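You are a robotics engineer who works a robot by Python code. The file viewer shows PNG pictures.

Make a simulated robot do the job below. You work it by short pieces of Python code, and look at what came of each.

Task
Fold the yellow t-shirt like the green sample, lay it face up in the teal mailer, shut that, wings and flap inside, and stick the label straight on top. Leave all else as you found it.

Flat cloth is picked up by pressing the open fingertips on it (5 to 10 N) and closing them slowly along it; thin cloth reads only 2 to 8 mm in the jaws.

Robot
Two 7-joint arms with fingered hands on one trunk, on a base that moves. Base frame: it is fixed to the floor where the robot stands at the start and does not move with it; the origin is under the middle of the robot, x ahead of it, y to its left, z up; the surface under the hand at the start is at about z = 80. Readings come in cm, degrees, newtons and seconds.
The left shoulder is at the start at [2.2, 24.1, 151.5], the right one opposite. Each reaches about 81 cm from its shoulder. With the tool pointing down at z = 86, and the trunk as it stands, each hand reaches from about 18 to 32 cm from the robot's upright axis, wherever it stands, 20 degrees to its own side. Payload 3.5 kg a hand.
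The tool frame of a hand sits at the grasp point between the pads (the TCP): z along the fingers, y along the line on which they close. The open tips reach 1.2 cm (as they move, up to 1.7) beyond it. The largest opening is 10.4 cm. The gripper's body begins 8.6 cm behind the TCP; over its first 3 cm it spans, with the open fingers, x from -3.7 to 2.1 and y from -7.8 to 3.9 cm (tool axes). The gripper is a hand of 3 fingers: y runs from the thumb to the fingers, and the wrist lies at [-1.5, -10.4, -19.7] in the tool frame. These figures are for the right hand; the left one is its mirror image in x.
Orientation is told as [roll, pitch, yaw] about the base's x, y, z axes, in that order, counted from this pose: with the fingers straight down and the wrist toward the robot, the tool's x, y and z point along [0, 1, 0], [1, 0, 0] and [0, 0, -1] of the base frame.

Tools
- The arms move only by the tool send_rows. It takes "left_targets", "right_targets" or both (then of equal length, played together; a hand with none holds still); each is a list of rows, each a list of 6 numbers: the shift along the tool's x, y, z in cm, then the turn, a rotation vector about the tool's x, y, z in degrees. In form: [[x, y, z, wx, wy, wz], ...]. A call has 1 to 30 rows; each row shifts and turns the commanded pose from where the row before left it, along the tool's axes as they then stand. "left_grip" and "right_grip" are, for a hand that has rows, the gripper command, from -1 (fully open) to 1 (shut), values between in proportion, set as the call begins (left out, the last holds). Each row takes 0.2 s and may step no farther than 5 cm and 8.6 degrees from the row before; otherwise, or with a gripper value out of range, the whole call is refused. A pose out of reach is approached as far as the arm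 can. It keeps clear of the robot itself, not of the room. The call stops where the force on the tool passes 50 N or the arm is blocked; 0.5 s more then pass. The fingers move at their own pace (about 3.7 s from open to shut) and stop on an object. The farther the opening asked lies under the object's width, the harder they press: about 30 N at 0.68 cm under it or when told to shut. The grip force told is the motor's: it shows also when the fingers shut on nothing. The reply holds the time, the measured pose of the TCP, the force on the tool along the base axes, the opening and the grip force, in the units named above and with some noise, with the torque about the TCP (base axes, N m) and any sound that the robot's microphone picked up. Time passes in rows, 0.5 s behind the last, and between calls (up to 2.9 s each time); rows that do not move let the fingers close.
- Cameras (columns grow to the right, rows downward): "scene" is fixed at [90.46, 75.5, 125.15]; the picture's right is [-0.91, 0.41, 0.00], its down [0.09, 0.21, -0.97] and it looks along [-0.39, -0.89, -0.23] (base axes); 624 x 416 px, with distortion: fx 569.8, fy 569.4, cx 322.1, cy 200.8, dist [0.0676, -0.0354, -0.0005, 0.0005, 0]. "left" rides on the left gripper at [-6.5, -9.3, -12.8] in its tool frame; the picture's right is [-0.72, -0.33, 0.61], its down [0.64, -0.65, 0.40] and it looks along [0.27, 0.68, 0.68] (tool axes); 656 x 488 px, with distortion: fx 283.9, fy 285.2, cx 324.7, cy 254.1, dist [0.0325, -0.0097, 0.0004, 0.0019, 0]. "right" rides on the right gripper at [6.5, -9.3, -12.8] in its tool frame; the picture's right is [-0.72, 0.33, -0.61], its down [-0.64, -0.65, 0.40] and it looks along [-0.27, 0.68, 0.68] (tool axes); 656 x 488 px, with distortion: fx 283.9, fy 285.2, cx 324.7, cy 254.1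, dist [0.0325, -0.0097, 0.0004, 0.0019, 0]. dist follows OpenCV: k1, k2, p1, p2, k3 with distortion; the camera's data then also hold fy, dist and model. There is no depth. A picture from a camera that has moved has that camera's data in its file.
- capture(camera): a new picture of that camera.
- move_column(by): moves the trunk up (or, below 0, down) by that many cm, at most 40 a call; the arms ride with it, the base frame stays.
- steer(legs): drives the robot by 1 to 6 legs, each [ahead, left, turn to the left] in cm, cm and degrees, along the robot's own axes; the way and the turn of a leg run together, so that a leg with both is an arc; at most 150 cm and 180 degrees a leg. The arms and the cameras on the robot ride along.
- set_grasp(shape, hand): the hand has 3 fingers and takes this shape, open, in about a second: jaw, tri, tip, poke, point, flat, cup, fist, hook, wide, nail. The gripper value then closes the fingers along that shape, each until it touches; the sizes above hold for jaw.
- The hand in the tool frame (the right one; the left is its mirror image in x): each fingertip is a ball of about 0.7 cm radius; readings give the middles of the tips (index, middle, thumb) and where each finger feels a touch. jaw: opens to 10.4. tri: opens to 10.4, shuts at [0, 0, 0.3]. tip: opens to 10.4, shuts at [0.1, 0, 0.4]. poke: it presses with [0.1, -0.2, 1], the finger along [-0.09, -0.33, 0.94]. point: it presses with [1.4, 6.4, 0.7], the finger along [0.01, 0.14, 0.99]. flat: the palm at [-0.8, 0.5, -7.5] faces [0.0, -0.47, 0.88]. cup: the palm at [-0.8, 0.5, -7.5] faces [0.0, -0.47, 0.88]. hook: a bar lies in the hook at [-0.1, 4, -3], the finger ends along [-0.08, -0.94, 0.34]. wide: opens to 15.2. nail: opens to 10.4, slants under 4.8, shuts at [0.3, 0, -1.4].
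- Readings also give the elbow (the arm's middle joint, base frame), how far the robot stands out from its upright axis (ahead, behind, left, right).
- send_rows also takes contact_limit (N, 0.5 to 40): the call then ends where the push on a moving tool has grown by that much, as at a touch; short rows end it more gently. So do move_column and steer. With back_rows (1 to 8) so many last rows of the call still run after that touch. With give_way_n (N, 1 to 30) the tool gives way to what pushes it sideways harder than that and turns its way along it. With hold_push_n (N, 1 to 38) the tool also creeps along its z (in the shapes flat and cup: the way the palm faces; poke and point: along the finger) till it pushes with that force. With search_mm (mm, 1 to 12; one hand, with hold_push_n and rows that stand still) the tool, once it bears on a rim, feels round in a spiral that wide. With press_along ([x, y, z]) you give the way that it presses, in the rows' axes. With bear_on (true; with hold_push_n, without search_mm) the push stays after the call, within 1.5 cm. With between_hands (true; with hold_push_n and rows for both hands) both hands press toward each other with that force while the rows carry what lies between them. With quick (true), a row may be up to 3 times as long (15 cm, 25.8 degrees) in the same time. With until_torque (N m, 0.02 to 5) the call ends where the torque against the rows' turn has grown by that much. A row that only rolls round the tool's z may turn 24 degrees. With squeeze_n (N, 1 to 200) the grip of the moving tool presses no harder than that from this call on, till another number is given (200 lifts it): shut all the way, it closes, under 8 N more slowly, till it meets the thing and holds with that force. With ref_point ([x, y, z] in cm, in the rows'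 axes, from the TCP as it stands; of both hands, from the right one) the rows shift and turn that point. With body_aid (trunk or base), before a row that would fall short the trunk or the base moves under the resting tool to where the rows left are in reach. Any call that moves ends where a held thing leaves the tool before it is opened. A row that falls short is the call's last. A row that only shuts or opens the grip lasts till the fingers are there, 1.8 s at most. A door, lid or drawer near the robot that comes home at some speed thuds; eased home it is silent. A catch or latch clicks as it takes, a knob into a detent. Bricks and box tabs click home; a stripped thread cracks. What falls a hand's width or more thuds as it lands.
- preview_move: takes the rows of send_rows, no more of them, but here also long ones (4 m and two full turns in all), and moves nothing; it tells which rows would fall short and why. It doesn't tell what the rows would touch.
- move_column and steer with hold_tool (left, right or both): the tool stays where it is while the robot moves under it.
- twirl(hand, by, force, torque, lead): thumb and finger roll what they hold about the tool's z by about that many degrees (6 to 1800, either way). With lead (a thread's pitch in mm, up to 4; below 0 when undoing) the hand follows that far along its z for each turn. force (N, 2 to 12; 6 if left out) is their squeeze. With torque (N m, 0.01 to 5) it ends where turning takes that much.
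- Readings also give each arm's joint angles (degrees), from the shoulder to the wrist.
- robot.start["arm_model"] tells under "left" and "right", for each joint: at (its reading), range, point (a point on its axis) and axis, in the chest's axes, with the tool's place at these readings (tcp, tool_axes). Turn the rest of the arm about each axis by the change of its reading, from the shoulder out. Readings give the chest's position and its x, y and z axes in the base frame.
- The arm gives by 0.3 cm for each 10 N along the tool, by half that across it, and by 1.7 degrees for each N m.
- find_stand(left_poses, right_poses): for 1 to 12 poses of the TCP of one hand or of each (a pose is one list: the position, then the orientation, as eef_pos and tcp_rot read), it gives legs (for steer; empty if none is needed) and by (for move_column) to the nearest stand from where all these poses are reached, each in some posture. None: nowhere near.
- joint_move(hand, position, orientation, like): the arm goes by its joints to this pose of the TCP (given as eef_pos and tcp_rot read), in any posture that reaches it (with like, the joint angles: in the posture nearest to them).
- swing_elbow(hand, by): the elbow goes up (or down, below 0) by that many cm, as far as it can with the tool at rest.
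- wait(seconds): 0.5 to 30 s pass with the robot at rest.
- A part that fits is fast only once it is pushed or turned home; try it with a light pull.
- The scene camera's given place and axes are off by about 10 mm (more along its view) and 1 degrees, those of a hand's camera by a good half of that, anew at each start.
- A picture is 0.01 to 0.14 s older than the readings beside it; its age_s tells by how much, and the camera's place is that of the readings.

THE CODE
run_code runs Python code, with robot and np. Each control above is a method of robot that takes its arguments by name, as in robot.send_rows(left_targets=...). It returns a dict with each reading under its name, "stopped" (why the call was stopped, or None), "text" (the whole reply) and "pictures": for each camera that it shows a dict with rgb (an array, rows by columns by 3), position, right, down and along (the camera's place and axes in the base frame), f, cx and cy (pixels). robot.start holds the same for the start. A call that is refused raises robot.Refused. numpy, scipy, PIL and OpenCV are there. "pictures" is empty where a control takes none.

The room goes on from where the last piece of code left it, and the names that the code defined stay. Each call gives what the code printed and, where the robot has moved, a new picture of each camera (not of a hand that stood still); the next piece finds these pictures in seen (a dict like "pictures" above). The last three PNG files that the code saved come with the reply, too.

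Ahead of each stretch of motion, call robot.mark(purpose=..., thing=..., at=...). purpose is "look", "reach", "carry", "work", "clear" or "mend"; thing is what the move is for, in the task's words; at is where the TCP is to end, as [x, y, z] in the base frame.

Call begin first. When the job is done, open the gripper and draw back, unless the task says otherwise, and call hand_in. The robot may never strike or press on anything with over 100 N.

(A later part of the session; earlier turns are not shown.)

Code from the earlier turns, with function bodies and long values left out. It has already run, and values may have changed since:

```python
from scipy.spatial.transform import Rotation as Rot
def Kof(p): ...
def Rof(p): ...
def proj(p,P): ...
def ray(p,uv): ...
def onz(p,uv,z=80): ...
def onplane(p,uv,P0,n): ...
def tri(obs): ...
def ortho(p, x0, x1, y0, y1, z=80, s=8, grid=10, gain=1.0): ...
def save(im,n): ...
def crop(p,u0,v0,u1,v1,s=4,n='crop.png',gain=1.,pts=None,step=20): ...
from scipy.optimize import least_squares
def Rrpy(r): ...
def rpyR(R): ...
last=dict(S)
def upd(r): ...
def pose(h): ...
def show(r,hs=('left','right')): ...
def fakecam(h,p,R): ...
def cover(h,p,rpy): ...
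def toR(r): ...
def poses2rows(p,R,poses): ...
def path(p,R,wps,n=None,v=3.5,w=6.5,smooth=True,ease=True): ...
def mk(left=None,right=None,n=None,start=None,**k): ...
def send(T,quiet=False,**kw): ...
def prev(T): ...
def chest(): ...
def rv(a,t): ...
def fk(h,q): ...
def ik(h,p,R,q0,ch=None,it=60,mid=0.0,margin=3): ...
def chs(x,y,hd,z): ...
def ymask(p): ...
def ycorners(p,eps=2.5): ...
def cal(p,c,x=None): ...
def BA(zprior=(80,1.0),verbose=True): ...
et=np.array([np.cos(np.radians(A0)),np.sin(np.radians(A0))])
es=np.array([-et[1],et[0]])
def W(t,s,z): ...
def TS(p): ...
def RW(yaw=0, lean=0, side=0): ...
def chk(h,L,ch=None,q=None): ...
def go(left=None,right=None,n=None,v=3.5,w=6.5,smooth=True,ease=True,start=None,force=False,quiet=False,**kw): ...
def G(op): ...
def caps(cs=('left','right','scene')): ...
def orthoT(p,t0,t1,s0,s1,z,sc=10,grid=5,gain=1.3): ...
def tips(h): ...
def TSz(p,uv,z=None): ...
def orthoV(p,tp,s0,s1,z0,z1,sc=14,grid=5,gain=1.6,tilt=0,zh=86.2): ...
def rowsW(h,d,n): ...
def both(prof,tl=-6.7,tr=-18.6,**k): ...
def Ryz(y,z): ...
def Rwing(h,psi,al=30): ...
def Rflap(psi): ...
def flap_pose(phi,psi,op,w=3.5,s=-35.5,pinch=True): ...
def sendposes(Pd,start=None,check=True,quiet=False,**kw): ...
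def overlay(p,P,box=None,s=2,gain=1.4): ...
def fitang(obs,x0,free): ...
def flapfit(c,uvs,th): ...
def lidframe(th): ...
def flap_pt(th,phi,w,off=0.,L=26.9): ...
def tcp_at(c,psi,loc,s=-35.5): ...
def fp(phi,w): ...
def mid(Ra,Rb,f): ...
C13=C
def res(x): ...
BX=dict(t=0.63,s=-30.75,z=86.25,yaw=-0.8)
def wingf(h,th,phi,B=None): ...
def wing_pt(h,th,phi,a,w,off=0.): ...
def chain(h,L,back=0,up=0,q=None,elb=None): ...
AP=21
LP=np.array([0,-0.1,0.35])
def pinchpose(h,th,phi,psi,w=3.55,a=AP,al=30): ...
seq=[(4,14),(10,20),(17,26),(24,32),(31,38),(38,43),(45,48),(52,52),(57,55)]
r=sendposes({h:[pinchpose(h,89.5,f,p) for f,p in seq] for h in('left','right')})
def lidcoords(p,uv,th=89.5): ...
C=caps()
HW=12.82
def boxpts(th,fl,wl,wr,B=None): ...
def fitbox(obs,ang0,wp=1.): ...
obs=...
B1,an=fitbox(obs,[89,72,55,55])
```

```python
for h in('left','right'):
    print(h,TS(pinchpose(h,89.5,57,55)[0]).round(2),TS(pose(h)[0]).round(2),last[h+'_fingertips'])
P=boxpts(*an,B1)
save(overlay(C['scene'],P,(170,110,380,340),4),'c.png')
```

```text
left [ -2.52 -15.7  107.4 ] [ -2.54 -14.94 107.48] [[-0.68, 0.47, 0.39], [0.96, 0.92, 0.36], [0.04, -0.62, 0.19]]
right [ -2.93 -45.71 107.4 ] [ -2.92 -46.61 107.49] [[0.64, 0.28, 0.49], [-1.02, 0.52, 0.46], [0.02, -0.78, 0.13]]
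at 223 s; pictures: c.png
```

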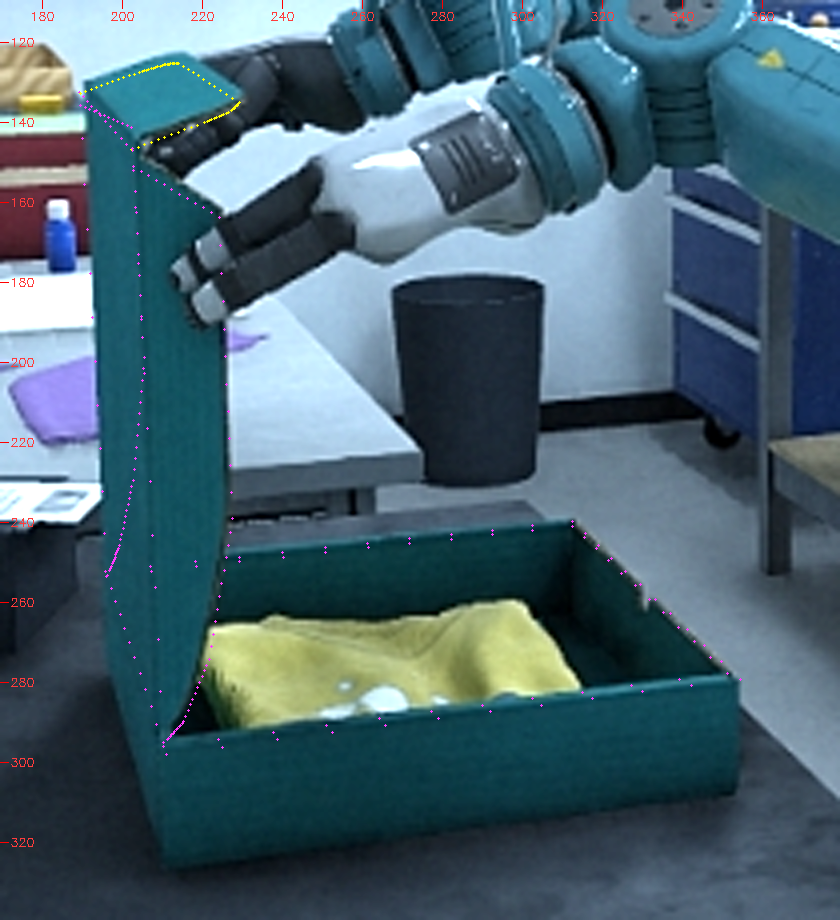

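```python
BX=dict(t=0.1,s=-30.77,z=86.25,yaw=-0.5)
LP=np.array([0,-0.15,0.32])
seq=[(43,55.5),(50,56),(57,57),(64,58),(71,59),(78,60),(85,61),(92,62),(97,62.5),(100,63)]
robot.mark(purpose='work',thing='wings of the teal mailer',at=[float(x) for x in pinchpose('right',89.4,100,63,3.5,20.72)[0]])
r=sendposes({h:[pinchpose(h,89.4,f,p,3.5,max(20.72,20.95-.1*i)) for i,(f,p) in enumerate(seq)] for h in('left','right')})
print(TS(tips('left')).round(1),TS(tips('right')).round(1),r['left_torque'],r['right_torque'])
for h in('left','right'):
    print(h,TS(pinchpose(h,89.4,100,63,3.5,20.72)[0]).round(2),TS(pose(h)[0]).round(2),last[h+'_fingertips'])
```

```text
t 225.1 stopped None
  left [66.26, -19.83, 107.29] [-60.3, -0.7, 58.5] F [2.3, 14.5, -4.4] op 0.0 gf 19.6 q [52.9, 24.3, -56.5, 108.2, -10.3, -90.9, 137.9] elb [35.1, 5.1, 107.1]
  right [63.16, -45.36, 107.28] [60.4, -0.4, -70.3] F [-6.0, -9.9, 0.8] op 0.0 gf 20.4 q [68.1, 30.9, -75.6, 109.1, 0.9, -91.8, 153.9] elb [29.8, -66.2, 113.3]
  > left_touch: [[-0.72, 0.43, 0.7], [0.68, 0.18, 1.03], [-0.33, -0.64, -0.64]]
  > right_touch: [[0.52, 0.18, 0.67], [-0.93, -0.09, 0.97], [0.16, -0.64, -0.51]]
  > left joints allow a turn about the tool's z of: [110.0, -90.0]
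  > right joints allow a turn about the tool's z of: [90.0, -200.0]
[[ -2.6 -17.6 107.5]
 [ -3.6 -17.3 106.1]
 [ -3.5 -18.7 107.5]] [[ -3.  -43.7 107.5]
 [ -4.1 -43.9 106.1]
 [ -3.9 -42.5 107.4]] [0.19, -0.8, 0.79] [-0.48, -0.51, -0.85]
left [ -3.64 -18.27 107.09] [ -3.59 -17.83 107.29] [[-0.6, 0.67, 0.57], [1.12, 0.5, 0.37], [-0.43, -0.71, 0.27]]
right [ -3.85 -43.21 107.09] [ -3.91 -43.55 107.28] [[0.53, 0.54, 0.52], [-1.16, 0.19, 0.29], [0.33, -0.97, 0.31]]
at 225 s; pictures: scene, right, left
```

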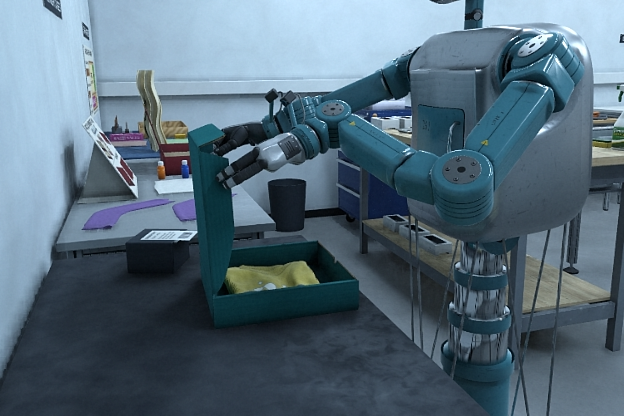

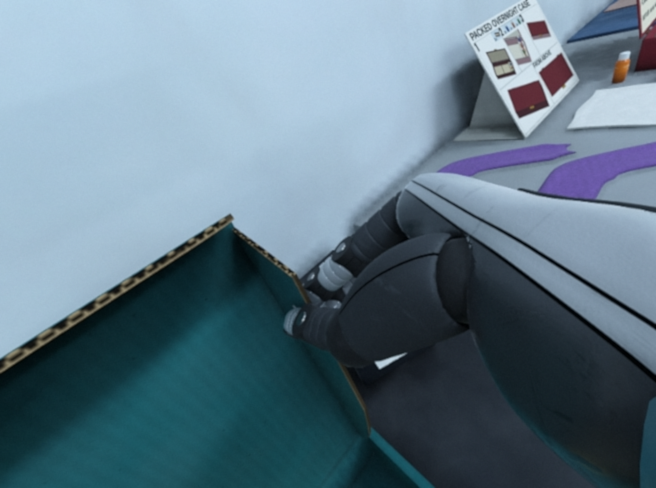

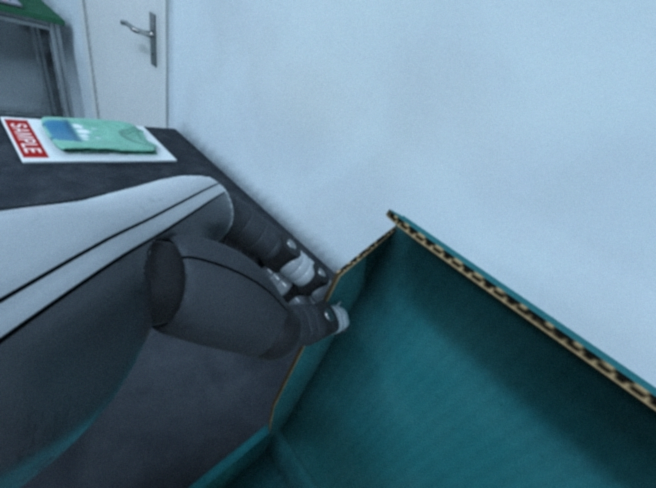

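```python
C=caps()
crop(C['left'],240,190,450,450,4,'a.png',1.8);crop(C['right'],190,190,400,450,4,'b.png',1.8);crop(C['scene'],170,110,380,340,4,'c.png',1.6);
```

```text
at 225 s; pictures: a.png, b.png, c.png
```

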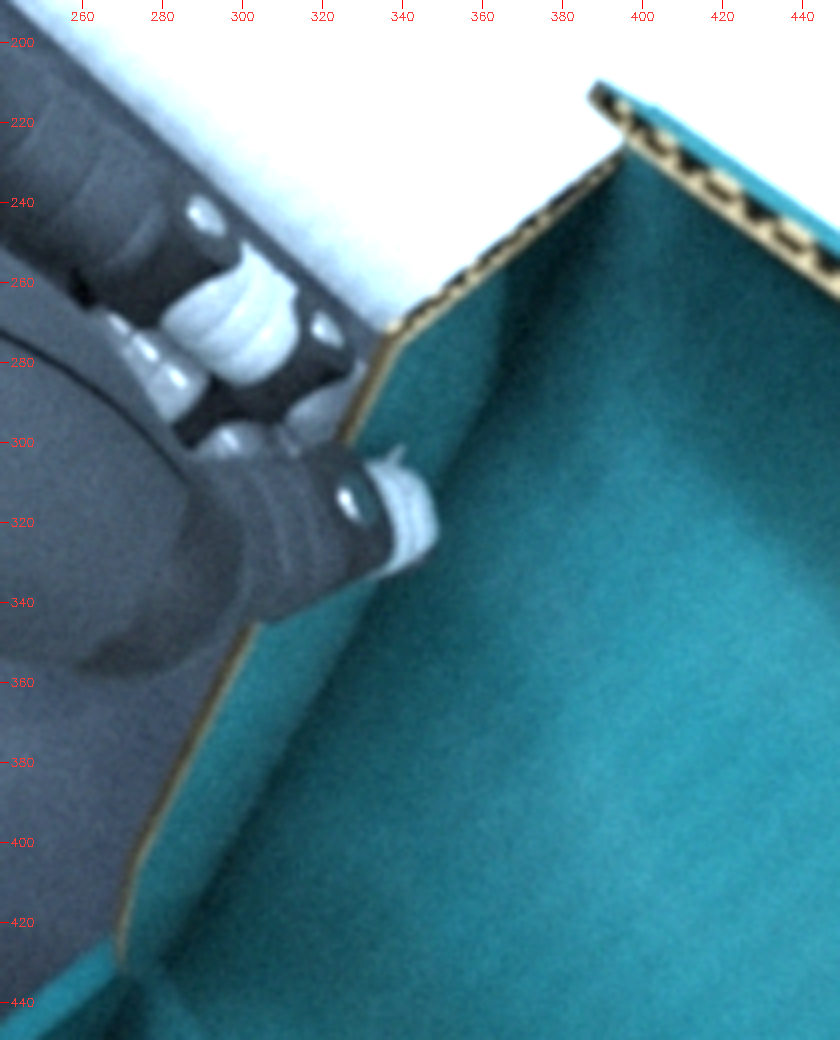

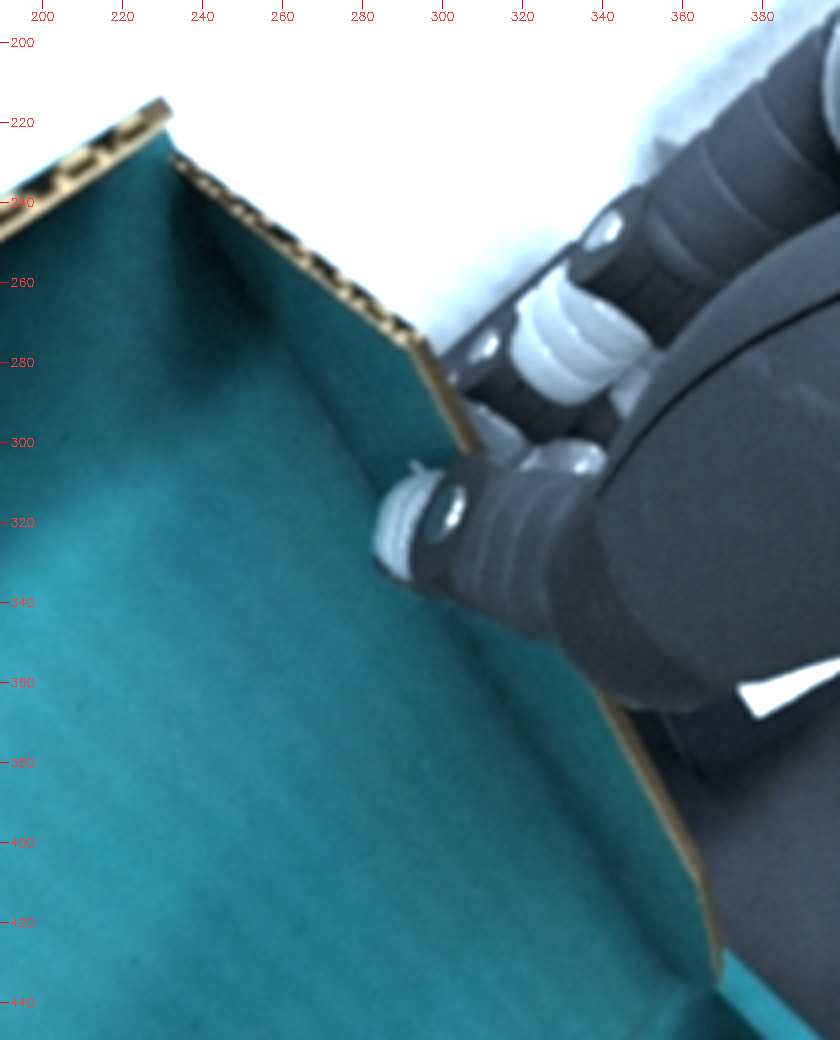

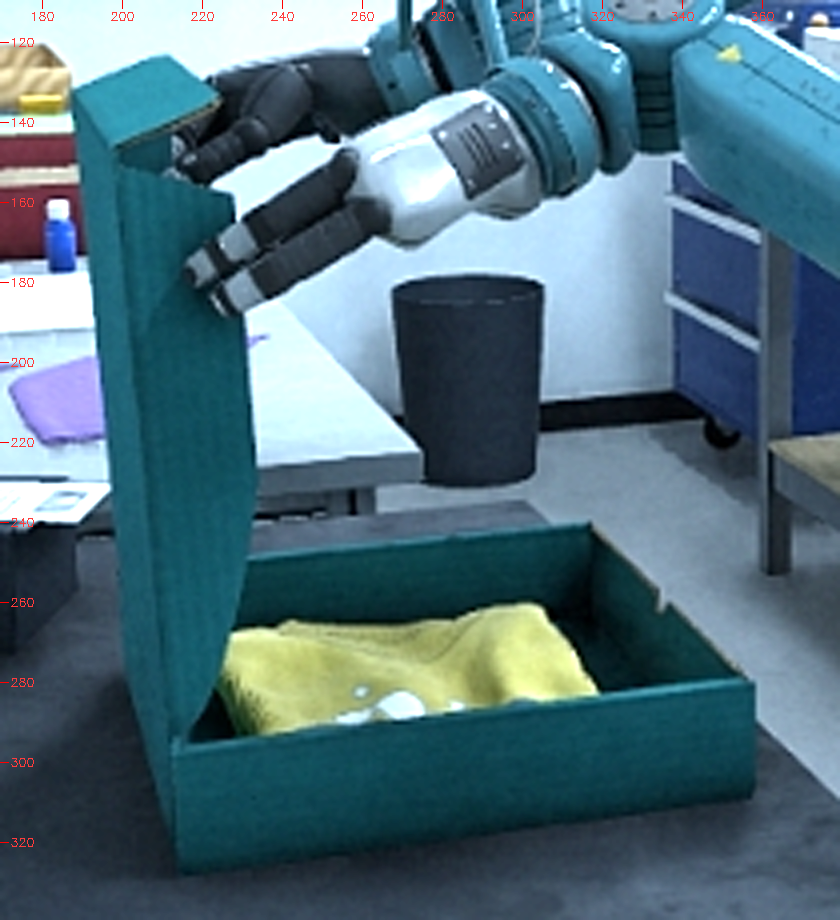

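```python
obs=[(C['left'],'wl',4,(336.5,273)),(C['left'],'wl',3,(274,405)),(C['left'],'wl',5,(396,227)),(C['left'],'wl',0,(270,431)),
     (C['right'],'wr',4,(294,274)),(C['right'],'wr',3,(365,409)),(C['right'],'wr',5,(233,228.5)),(C['right'],'wr',0,(369,435)),
     (C['scene'],'rim',1,(358,279.5)),(C['scene'],'rim',2,(317,240.5)),(C['scene'],'rim',0,(213,296)),(C['scene'],'lid',1,(198,146.5)),(C['scene'],'lid',2,(188.5,133)),(C['scene'],'wl',4,(228,158.5)),(C['scene'],'wl',3,(233.5,229))]
B1,an=fitbox(obs,[90,72,90,90])
P=boxpts(*an,B1)
save(overlay(C['scene'],P,(170,110,380,340),4),'c.png')
def wingcoords(h,p,th,phi,B=None):
    o,A,D,N=wingf(h,th,phi,B);d=TS(p)-o;return np.stack([d@A,d@D,d@N],-1).round(2)
print(wingcoords('left',tips('left'),an[0],an[2],B1));print(wingcoords('right',tips('right'),an[0],an[3],B1))
```

```text
t,s,yaw [ -0.77 -30.47  -1.32] th,fl,wl,wr [92.6 72.  92.5 87.6] res [ 2.3 -0.  -2.3  0.7  4.6  0.9  9.8 -0.6  0.6  0.8  2.4  1.4 -1.5  0.7
 -8.4  0.3  2.1  1.4  1.9 -0.5  3.9  4.5 -0.4  2.6 -2.1 -0.   1.9  0.3
  5.4  3.4]
[[21.17  3.08  0.17]
 [19.73  4.    0.49]
 [21.11  4.   -0.91]]
[[21.13  2.94  0.36]
 [19.72  3.96  0.49]
 [21.    3.83 -0.89]]
at 225 s; pictures: c.png
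```

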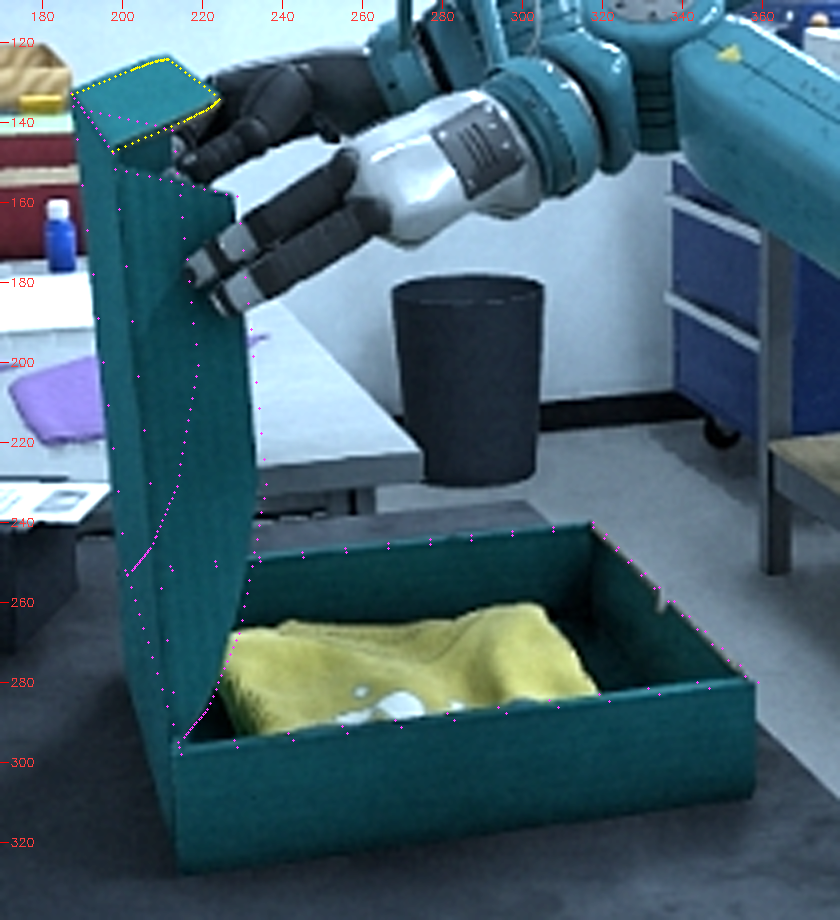

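```python
BX=dict(t=-0.7,s=-30.65,z=86.25,yaw=-1.0)
def idxloc(h,op): return np.array([0.6 if h=='right' else -0.6,0.65+op/2,0.42])
def idxpose(h,th,phi,psi,op,a,w,al=30,off=0.5):
    R=Rwing(h,psi,al);return wing_pt(h,th,phi,a,w,off)-R@idxloc(h,op),R
# preview the whole stretch first
def stage(h):
    L=[]
    psis=[63,62,60,57,53,48,42,35,28,22,16,11,7,5,5]
    ths=[92,92,91.5,91,90,88.5,86.5,84,81,77.5,74,70.5,67,64,62]
    for k,(ps,th) in enumerate(zip(psis,ths),1):
        f=k/len(psis);op=float(np.clip(.56*(k-.7),0,4.3))
        L.append(idxpose(h,th,113-13*f,ps,op,21.0,2.95-.45*(63-ps)/58,30-3*f))
    return L
def over(h):
    p,R=pose(h);sg=1 if h=='left' else -1
    return [(p+np.r_[-sg*es*d+et*0.2*d,-0.15*min(1,d)],R) for d in(.3,.6,.85,1.05)]
T={h+'_targets':poses2rows(*pose(h),over(h)+stage(h)) for h in('left','right')}
print(robot.preview_move(**T)['text'])
for h in('left','right'):
    print(np.array(T[h+'_targets']).round(2)[:7])
    print(TS(np.array([p for p,R in stage(h)])).round(1)[[0,3,7,14]])
```

```text
every row is in reach
left fingertips at the last pose, as now bent (base frame): [[55.0, -19.4, 103.4], [54.8, -18.4, 102.0], [53.5, -19.0, 103.3]]
right fingertips at the last pose, as now bent (base frame): [[51.8, -43.0, 103.4], [51.4, -43.8, 101.9], [50.3, -43.0, 103.3]]
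[[-0.05 -0.25  0.18  0.    0.    0.  ]
 [-0.05 -0.25  0.18  0.    0.    0.  ]
 [-0.04 -0.21  0.15  0.    0.    0.  ]
 [-0.04 -0.16  0.12  0.    0.    0.  ]
 [ 0.22 -0.02 -0.15  1.82  0.09  0.24]
 [ 0.02 -0.23 -0.03  0.87 -0.2   0.5 ]
 [ 0.13 -0.29 -0.18  1.74 -0.2   0.98]]
[[ -3.6 -18.8 107. ]
 [ -4.4 -19.2 107. ]
 [ -8.  -19.  106.5]
 [-15.4 -17.2 103.3]]
[[ 0.05 -0.24  0.18  0.    0.    0.  ]
 [ 0.05 -0.24  0.18  0.    0.    0.  ]
 [ 0.04 -0.2   0.15  0.    0.    0.  ]
 [ 0.04 -0.16  0.12  0.    0.    0.  ]
 [-0.22 -0.2  -0.18  1.15 -0.2  -0.2 ]
 [-0.02 -0.23 -0.03  0.87  0.2  -0.5 ]
 [-0.13 -0.3  -0.18  1.74  0.2  -0.98]]
[[ -4.  -42.4 107. ]
 [ -4.9 -42.  107. ]
 [ -8.4 -42.1 106.5]
 [-15.9 -43.7 103.3]]
at 225 s; pictures: scene
```

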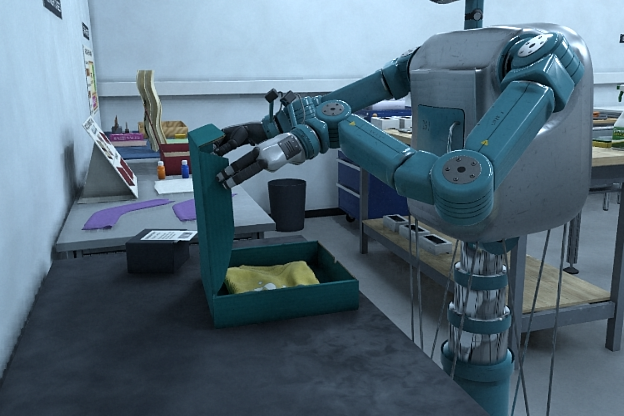

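```python
robot.mark(purpose='work',thing='wings and lid of the teal mailer',at=[float(x) for x in stage('right')[-1][0]])
r=send({k:v[:4] for k,v in T.items()})
if not r['stopped']:
    r=send({k:v[4:] for k,v in T.items()},left_grip=G(4.3),right_grip=G(4.3))
for h in('left','right'):
    print(h,TS(stage(h)[-1][0]).round(2),TS(pose(h)[0]).round(2),last[h+'_fingertips'],TS(tips(h)).round(1))
```

```text
t 226.3 stopped None
  left [66.34, -20.54, 107.24] [-60.3, -0.8, 59.4] F [1.8, 20.1, -4.5] op 0.0 gf 20.2 q [53.2, 22.3, -56.9, 106.7, -11.4, -91.9, 138.1] elb [35.3, 4.0, 107.0]
  right [63.43, -44.78, 107.34] [60.5, -0.7, -71.2] F [-7.5, -16.4, 4.1] op 0.0 gf 20.4 q [68.1, 28.9, -75.6, 107.6, 0.1, -93.0, 153.9] elb [30.3, -65.3, 113.1]
  > left_touch: [[-0.84, 0.97, 0.89], [0.77, 0.51, 1.11], [-0.39, -0.5, -0.5]]
  > right_touch: [[0.57, 0.36, 0.64], [-0.72, 0.21, 1.06], [0.21, -0.91, -0.7]]
  > left joints allow a turn about the tool's z of: [200.0, -90.0]
  > right joints allow a turn about the tool's z of: [90.0, -200.0]
t 230.3 stopped None
  left [54.33, -18.59, 103.14] [-63.1, 0.8, -3.1] F [0.0, -0.6, -6.2] op 4.2 gf 0.0 q [60.4, 64.2, -76.4, 115.1, 50.5, -12.4, 93.1] elb [28.0, 21.7, 116.7]
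  right [51.23, -43.56, 103.14] [63.1, 0.8, -9.3] F [-5.0, 4.6, -1.1] op 4.38 gf 0.1 q [72.9, 64.4, -91.7, 116.0, 26.3, -9.4, 120.9] elb [18.2, -77.9, 119.1]
  > left joints allow a turn about the tool's z of: [360.0, -170.0]
  > right joints allow a turn about the tool's z of: [170.0, -360.0]
left [-15.43 -17.16 103.25] [-15.58 -17.89 103.14] [[-0.53, 2.79, 0.42], [1.03, 2.9, 0.44], [-0.05, -2.9, 0.37]] [[-12.8 -18.3 103.4]
 [-12.7 -17.7 102. ]
 [-18.5 -18.4 103.1]]
right [-15.88 -43.72 103.25] [-15.96 -43.05 103.14] [[0.62, 2.85, 0.42], [-1.09, 2.93, 0.4], [0.01, -2.89, 0.25]] [[-13.1 -42.5 103.5]
 [-13.1 -43.3 101.9]
 [-18.8 -42.7 103.1]]
at 230 s; pictures: scene, right, left
```

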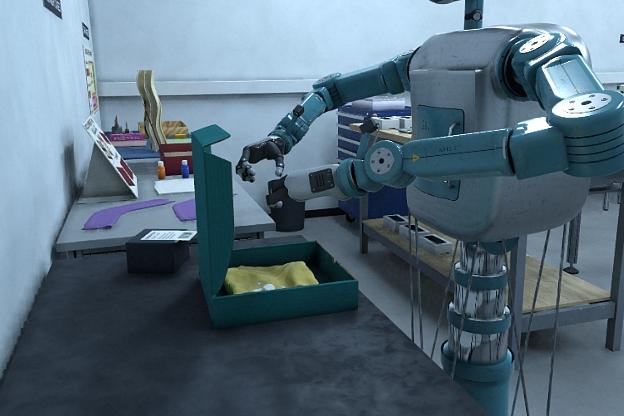

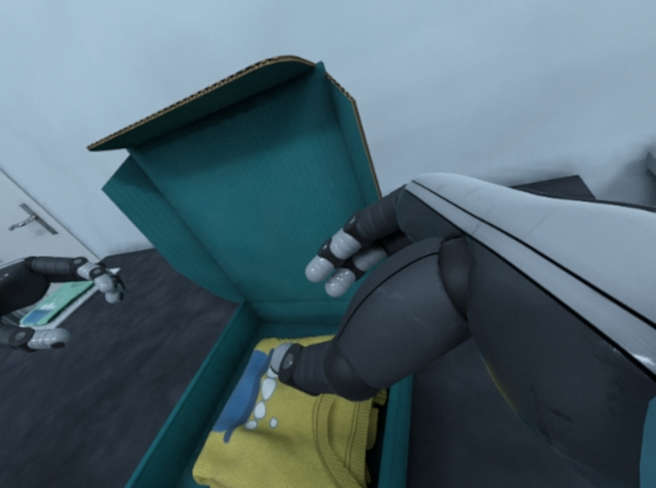

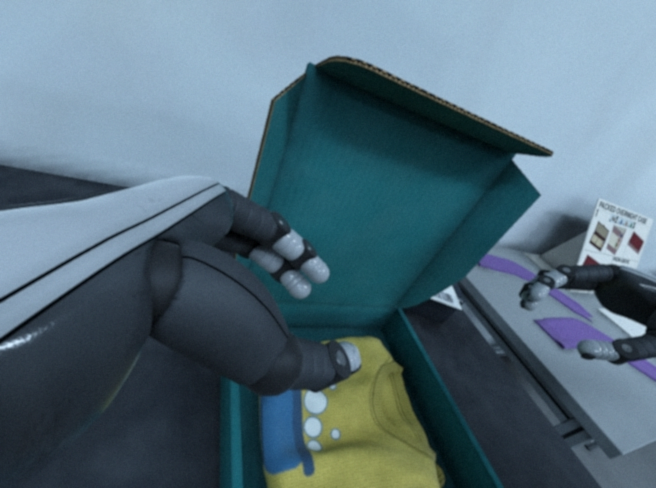

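```python
C=caps();C14=C
crop(C['left'],230,40,570,380,3,'a.png',1.8);crop(C['right'],70,40,410,380,3,'b.png',1.8);crop(C['scene'],170,110,380,340,4,'c.png',1.6);
```

```text
at 230 s; pictures: a.png, b.png, c.png
```

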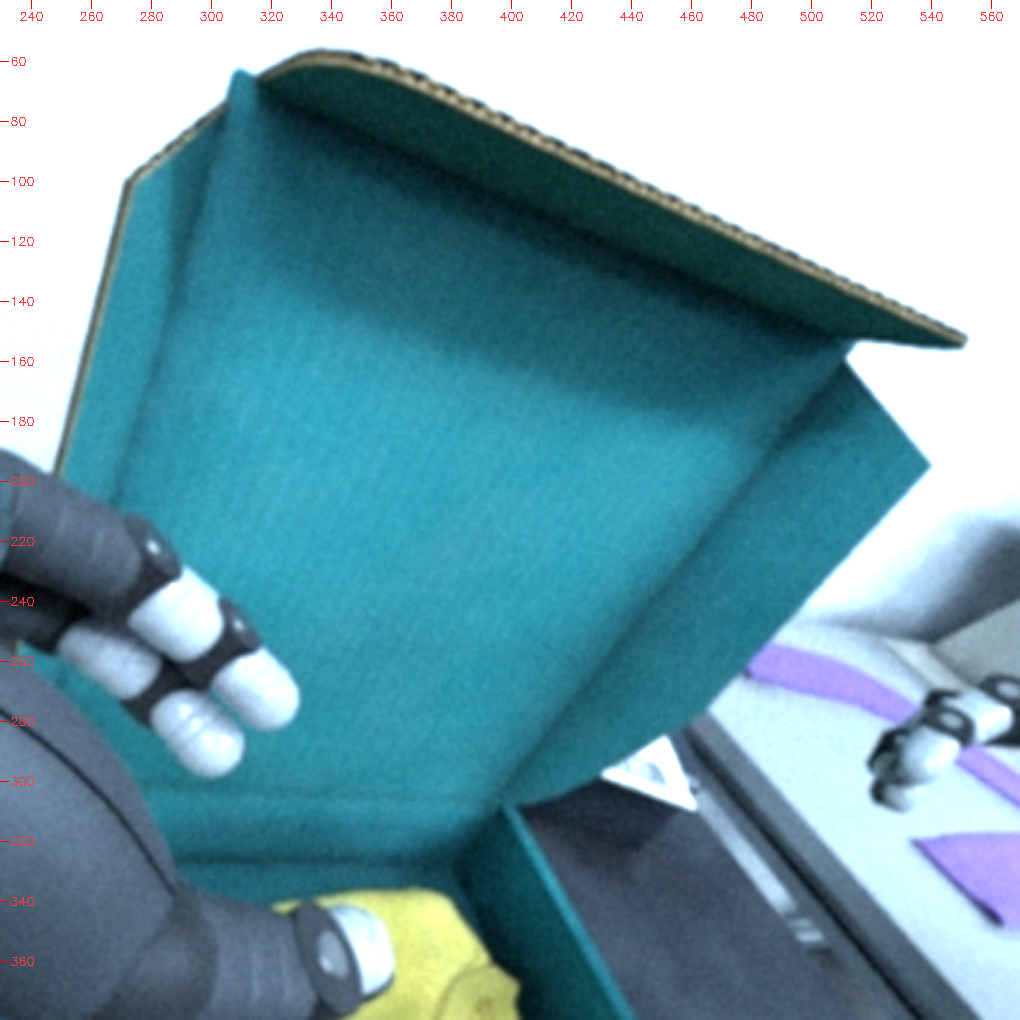

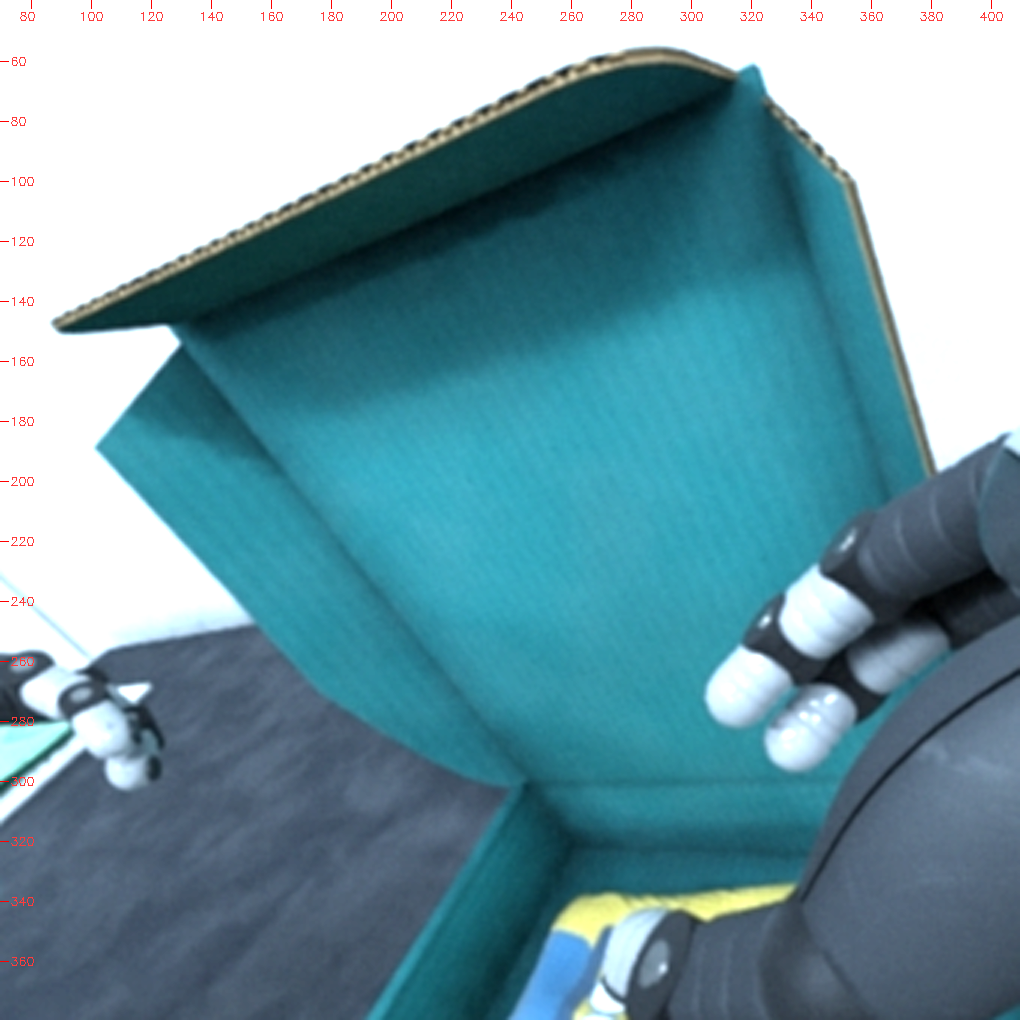

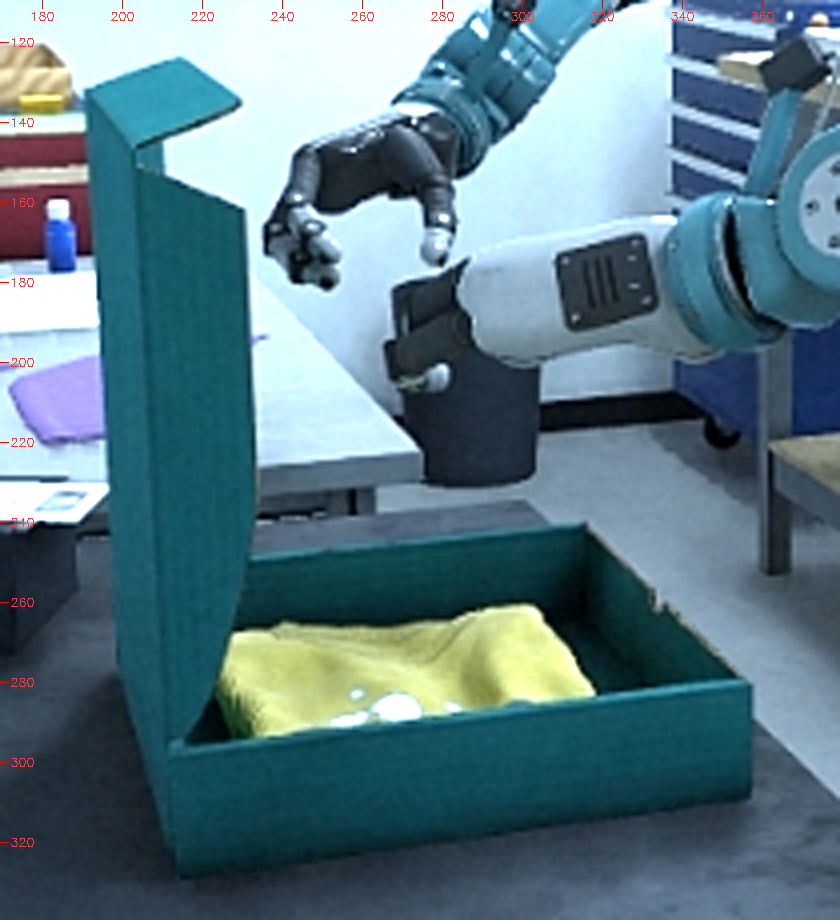

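```python
obs=[(C['left'],'wl',4,(272,99.5)),(C['left'],'wl',5,(305,74)),(C['left'],'lid',1,(309,63)),(C['left'],'wr',4,(540,195)),(C['left'],'wr',5,(511,159)),(C['left'],'wr',3,(463,280)),(C['left'],'lid',3,(396,307)),
     (C['right'],'wr',4,(353.5,99.5)),(C['right'],'wr',5,(324.5,72.5)),(C['right'],'lid',2,(321,61.5)),(C['right'],'wl',4,(101.5,189)),(C['right'],'wl',5,(130.5,154)),(C['right'],'wl',3,(176,270)),(C['right'],'lid',0,(245,300)),
     (C['scene'],'rim',1,(357,280)),(C['scene'],'rim',2,(315.5,240.5)),(C['scene'],'rim',0,(212,297)),(C['scene'],'lid',1,(203,146.5)),(C['scene'],'lid',2,(191,132.5)),(C['scene'],'wl',4,(231,162)),(C['scene'],'wl',3,(234,234)),
     (C['scene'],'flap',3,(229.5,135.5)),(C['scene'],'flap',4,(215,124))]
B1,an=fitbox(obs,[90,72,60,60])
P=boxpts(*an,B1)
save(overlay(C['left'],P,(200,40,600,488),2),'a.png');save(overlay(C['right'],P,(60,40,460,488),2),'b.png');save(overlay(C['scene'],P,(170,110,380,340),4),'c.png')
for nm,ob in (('wr4',[(C['left'],(540,195)),(C['right'],(353.5,99.5))]),('wl4',[(C['left'],(272,99.5)),(C['right'],(101.5,189)),(C['scene'],(231,162))]),('wr5',[(C['left'],(511,159)),(C['right'],(324.5,72.5))]),('wl5',[(C['left'],(305,74)),(C['right'],(130.5,154))])):
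    X,e=tri(ob);print(nm,TS(X).round(2),e)
```

```text
t,s,yaw [ -0.2  -30.15  -0.88] th,fl,wl,wr [90.2 71.6 56.1 55.6] res [ 1.9 -0.2  2.6 -0.7  1.6  0.3  2.4  0.   0.2 -0.2  4.  -3.7  0.1 -2.4
  0.   2.3 -0.2  2.4  0.1  3.4 -1.7  2.   0.4  1.8 -1.7  2.2  0.3  1.6
  0.   1.4 -0.3  0.3  1.   4.5 -2.   2.4 -2.3  0.8 -1.8  1.3  0.7  6.6
 -1.4 -0.8 -1.   2.1]
wr4 [ -4.28 -45.72 110.55] [0.11, 0.11]
wl4 [ -3.99 -14.45 110.61] [0.14, 0.24, 0.21]
wr5 [ -0.25 -43.02 112.32] [0.08, 0.08]
wl5 [  0.28 -17.2  112.29] [0.15, 0.15]
at 230 s; pictures: a.png, b.png, c.png
```

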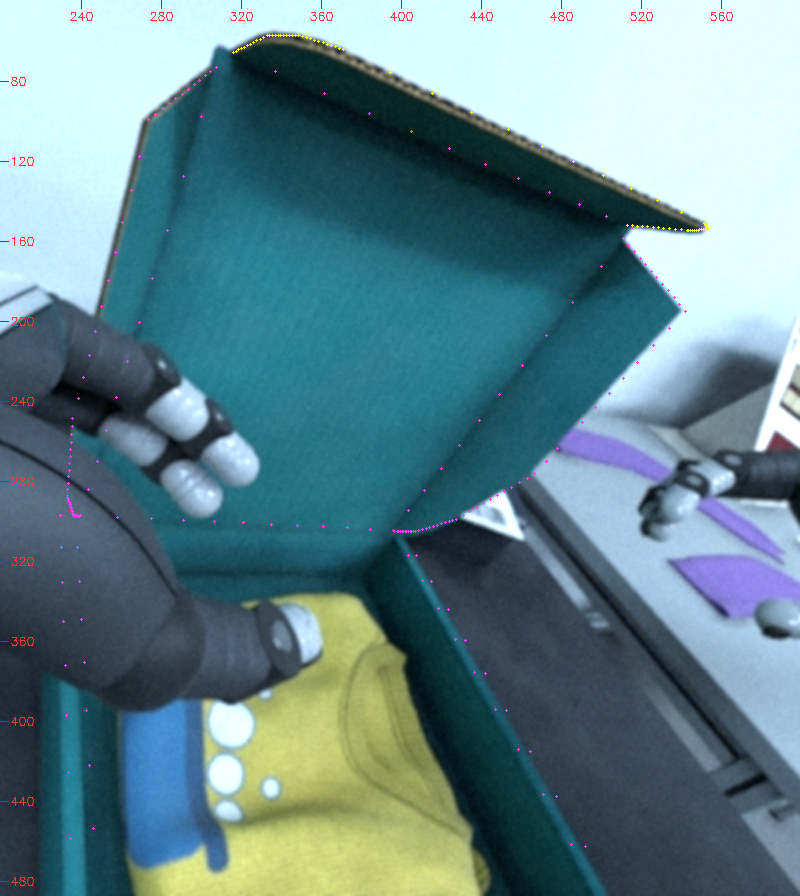

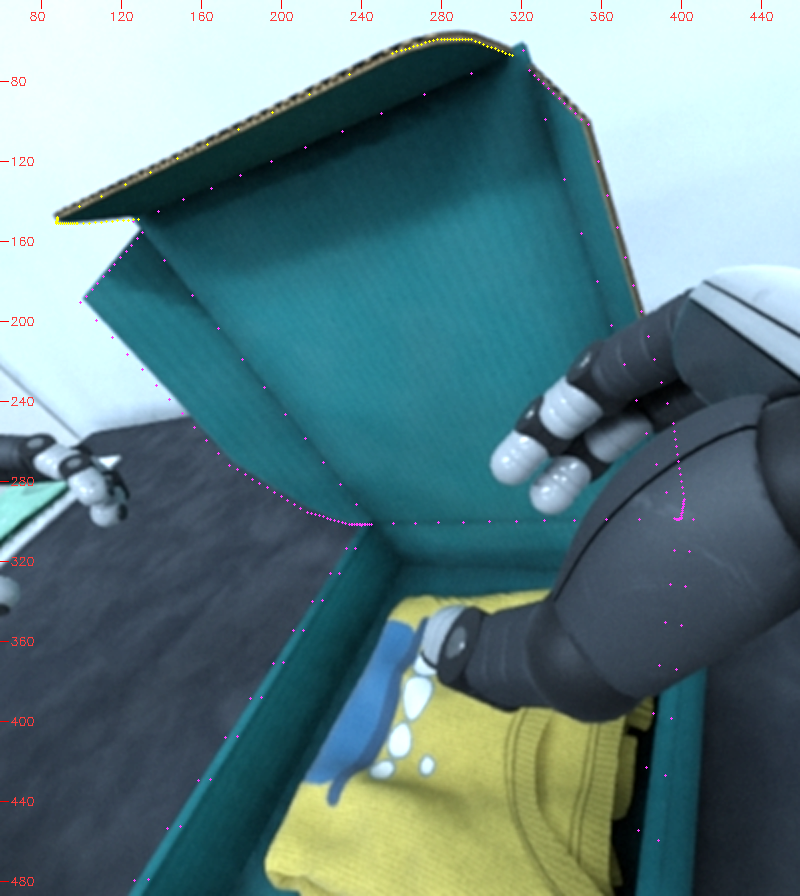

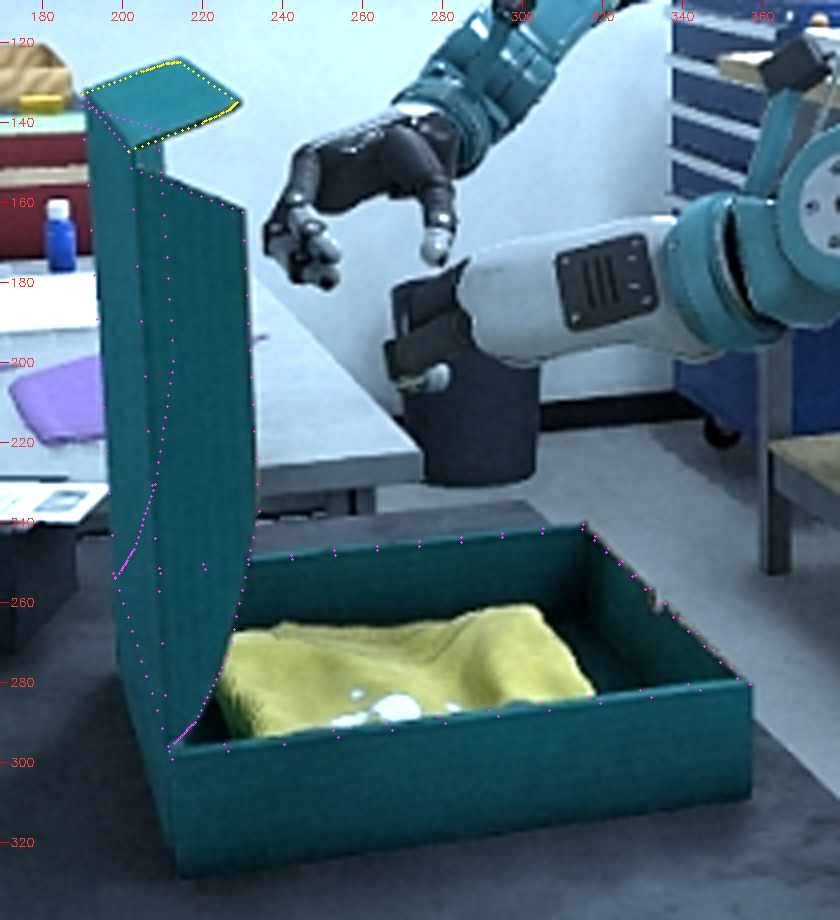

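```python
BX=dict(t=-0.2,s=-30.15,z=86.25,yaw=-0.9);HW=12.87
def lidaxes(h,th,B=None):
    o,A,D,N=wingf(h,th,0,B)   # D outward along the lid, N = outer normal of the lid
    return o,A,-D,N
def Rlid(h,th,gam,beta):
    o,A,E,M=lidaxes(h,th);g=np.radians(gam);b=np.radians(beta);u=E*np.cos(b)-A*np.sin(b)
    return Ryz(M*np.cos(g)+u*np.sin(g),-M*np.sin(g)+u*np.cos(g))
def thloc(op): return np.array([0,-(0.75+op/2),0.3])
def thumbpose(h,th,gam,beta,op,a,e,m):
    o,A,E,M=lidaxes(h,th);R=Rlid(h,th,gam,beta)
    return W(*(o+A*a+E*e+M*m))-R@thloc(op),R
def lidco(h,p,th,B=None):
    o,A,E,M=lidaxes(h,th,B);d=TS(p)-o;return np.stack([d@A,d@E,d@M],-1).round(2)
def nomtips(h,pR,op):
    sg=1 if h=='right' else -1;p,R=pR
    return p+np.array([[.6*sg,.7+op/2,.42],[-1.08*sg,.73+op/2,.4],thloc(op)])@R.T
def wem(phi,w,off=.75):
    g=np.radians(phi);return -(w*np.cos(g)+off*np.sin(g)),-(w*np.sin(g)-off*np.cos(g))
for h in('left','right'):
    L=[('w1',thumbpose(h,90,8,28,3.7,20.6,-5.4,-10.2)),('w2',thumbpose(h,90,16,28,3.7,21,-4.4,-3.6)),('touch',thumbpose(h,90,17,28,3.7,21,*wem(56,4.0))),
       ('97',thumbpose(h,88,19,28,3.7,21,*wem(98,3.8))),('70',thumbpose(h,70,24,32,3.9,21,*wem(98,3.8))),('52',thumbpose(h,52,29,36,4.0,21,*wem(98,3.8))),
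       ('34',thumbpose(h,34,34,41,4.3,21,*wem(98,3.7))),('16',thumbpose(h,16,38,45,4.5,21,*wem(98,3.7)))]
    print(h);chain(h,L)
    for (nm,pR),th,op in zip(L,[90,90,90,88,70,52,34,16],[3.7,3.7,3.7,3.7,3.9,4,4.3,4.5]):
        if h=='left': print(nm,lidco(h,nomtips(h,pR,op),th).tolist())
    globals()['L_'+h]=[x[1] for x in L]
print(robot.preview_move(**mk(left=L_left,right=L_right,n=30))['text'])
```

```text
left
   w1       [ -7.5 -11.8 106.8] [ 47.  40. -25.  81.  97. -60.  25.] 0.0 elb [-42.  12. 109.] wr [-15.   8. 115.]
   w2       [ -1.  -13.2 107. ] [ 67.  21. -21.  40.  89. -78.   6.] 0.0 elb [-33.   3. 114.] wr [ -5.   7. 116.]
   touch    [ -0.3 -14.8 107. ] [ 70.  18. -19.  34.  86. -78.   3.] 0.0 elb [-32.   2. 115.] wr [ -4.   5. 116.]
   97       [ -2.  -17.5 106.9] [ 65.  20. -24.  47.  91. -75.  10.] 0.0 elb [-33.   3. 113.] wr [ -5.   3. 116.]
   70       [ -8.2 -17.6 105.1] [ 48.  31. -26.  79.  93. -64.   8.] 0.0 elb [-39.   8. 108.] wr [-13.   2. 115.]
   52       [-13.6 -17.7 101.5] [ 33.  38. -23.  98.  88. -53.  -1.] 0.0 elb [-46.  11. 104.] wr [-20.   1. 111.]
   34       [-17.3 -17.8  96.5] [ 18.  41. -23. 109.  81. -38. -13.] 0.0 elb [-52.  12. 103.] wr [-27.   0. 106.]
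   16       [-19.4 -17.9  90.6] [  3.  35. -20. 108.  87. -25. -46.] 0.0 elb [-58.  10. 100.] wr [-32.  -1.  98.]
w1 [[20.74, -4.38, -5.12], [19.26, -5.18, -5.08], [20.6, -5.4, -10.2]]
w2 [[20.81, -2.76, 1.32], [19.33, -3.56, 1.35], [21.0, -4.4, -3.6]]
touch [[20.77, -1.15, 1.99], [19.29, -1.94, 2.03], [21.0, -2.86, -2.9]]
97 [[20.69, 1.65, 0.96], [19.21, 0.85, 1.0], [21.0, -0.21, -3.87]]
70 [[20.3, 2.04, 0.97], [18.88, 1.15, 1.01], [21.0, -0.21, -3.87]]
52 [[19.87, 2.36, 0.84], [18.51, 1.37, 0.88], [21.0, -0.21, -3.87]]
34 [[19.28, 2.67, 0.93], [18.01, 1.57, 0.97], [21.0, -0.23, -3.77]]
16 [[18.77, 2.85, 0.85], [17.58, 1.67, 0.88], [21.0, -0.23, -3.77]]
right
   w1       [ -8.1 -48.2 106.8] [ 109.   51. -130.   86.   15.   25.  150.] 0.0 elb [-39. -77. 128.] wr [-16. -67. 115.]
   w2       [ -1.5 -47.  107. ] [  94.   35. -111.   49.   -7.   50.  168.] 0.0 elb [-33. -70. 123.] wr [ -6. -67. 116.]
   touch    [ -0.8 -45.5 107. ] [  93.   31. -110.   44.   -7.   52.  169.] 0.04 elb [-32. -68. 123.] wr [ -5. -65. 116.]
   97       [ -2.4 -42.7 106.9] [  96.   32. -115.   54.   -2.   46.  166.] 0.0 elb [-33. -69. 124.] wr [ -7. -63. 116.]
   70       [ -8.6 -42.4 105.1] [ 102.   44. -122.   83.    8.   26.  140.] 0.0 elb [-36. -74. 126.] wr [-14. -62. 115.]
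   52       [-14.  -42.2 101.5] [  96.   54. -118.  102.   20.   10.  104.] 0.0 elb [-40. -78. 124.] wr [-21. -61. 111.]
   34       [-17.7 -41.9  96.5] [ 57.  60. -81. 112.  36.  -4.  54.] 0.0 elb [-45. -79. 114.] wr [-28. -60. 106.]
   16       [-19.8 -41.8  90.6] [ 18.  50. -49. 110.  15.  -3.  39.] 0.0 elb [-53. -77. 105.] wr [-33. -58.  98.]
every row is in reach
left fingertips at the last pose, as now bent (base frame): [[51.8, -20.3, 92.1], [53.1, -19.3, 91.8], [48.9, -17.0, 88.4]]
right fingertips at the last pose, as now bent (base frame): [[49.3, -40.2, 92.1], [50.4, -41.5, 91.9], [45.6, -42.8, 88.5]]
at 230 s; pictures: scene
```

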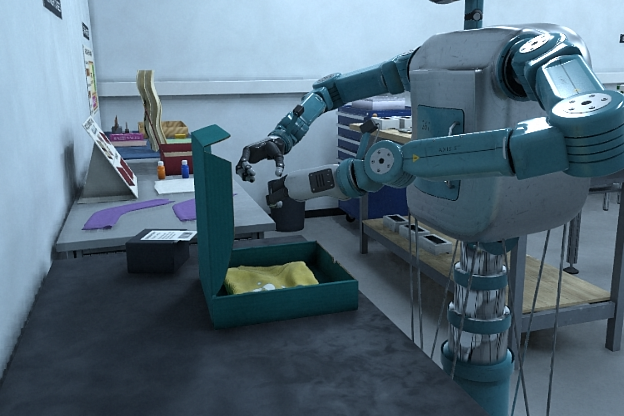

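```python
robot.mark(purpose='mend',thing='wings of the teal mailer',at=[float(x) for x in thumbpose('right',89,19,28,3.7,21,.2,-3.85)[0]])
LL={h:[thumbpose(h,90,8,28,3.7,20.6,-5.4,-10.2),thumbpose(h,90,15,28,3.7,21,-4.6,-4.0),thumbpose(h,90,17,28,3.7,21,-3.3,-2.85)] for h in('left','right')}
T=mk(left=LL['left'],right=LL['right'],n=12)
sq=[(-2.6,-3.05),(-1.9,-3.4),(-1.2,-3.65),(-.6,-3.8),(-.1,-3.87),(.2,-3.87)]
for h in('left','right'):
    T[h+'_targets']+=poses2rows(*LL[h][-1],[thumbpose(h,90-i*.2,17+i*.4,28,3.7,21,e,m) for i,(e,m) in enumerate(sq)])
t=robot.preview_move(**T)['text'];print(t)
if 'every row is in reach' in t:
    r=send(T,left_grip=G(3.7),right_grip=G(3.7))
    for h in('left','right'): print(h,lidco(h,tips(h),89),last[h+'_fingertips'])
```

```text
every row is in reach
left fingertips at the last pose, as now bent (base frame): [[70.5, -21.9, 106.9], [70.7, -21.2, 105.4], [65.4, -19.3, 107.2]]
right fingertips at the last pose, as now bent (base frame): [[67.8, -43.2, 107.0], [67.8, -43.9, 105.5], [62.2, -44.6, 107.3]]
t 234.5 stopped None
  left [68.3, -19.85, 107.04] [-63.0, 7.8, -23.8] F [0.9, 7.8, -5.3] op 3.6 gf 0.1 q [99.2, 26.3, -129.3, 43.7, 14.1, 54.6, 160.1] elb [41.2, 5.6, 125.1]
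  right [65.13, -44.66, 107.06] [63.0, 7.6, 10.1] F [-6.5, -3.1, -2.1] op 3.74 gf 0.1 q [102.1, 26.9, -133.0, 50.4, 18.9, 49.3, 157.6] elb [33.2, -65.2, 126.4]
  > left_touch: [-, -, [-0.13, -2.88, 0.99]]
  > right_touch: [-, -, [0.08, -3.04, 1.05]]
  > left joints allow a turn about the tool's z of: [20.0, -10.0]
  > right joints allow a turn about the tool's z of: [10.0, -30.0]
left [[20.69  1.76  1.17]
 [19.25  0.93  1.05]
 [20.99 -0.18 -4.01]] [[-0.54, 2.64, 0.45], [1.12, 2.52, 0.44], [0.11, -2.85, 0.37]]
right [[20.79  1.81  1.04]
 [19.3   0.97  1.  ]
 [20.97 -0.29 -4.  ]] [[0.63, 2.61, 0.47], [-1.08, 2.55, 0.45], [-0.17, -2.79, 0.3]]
at 235 s; pictures: scene, right, left
```

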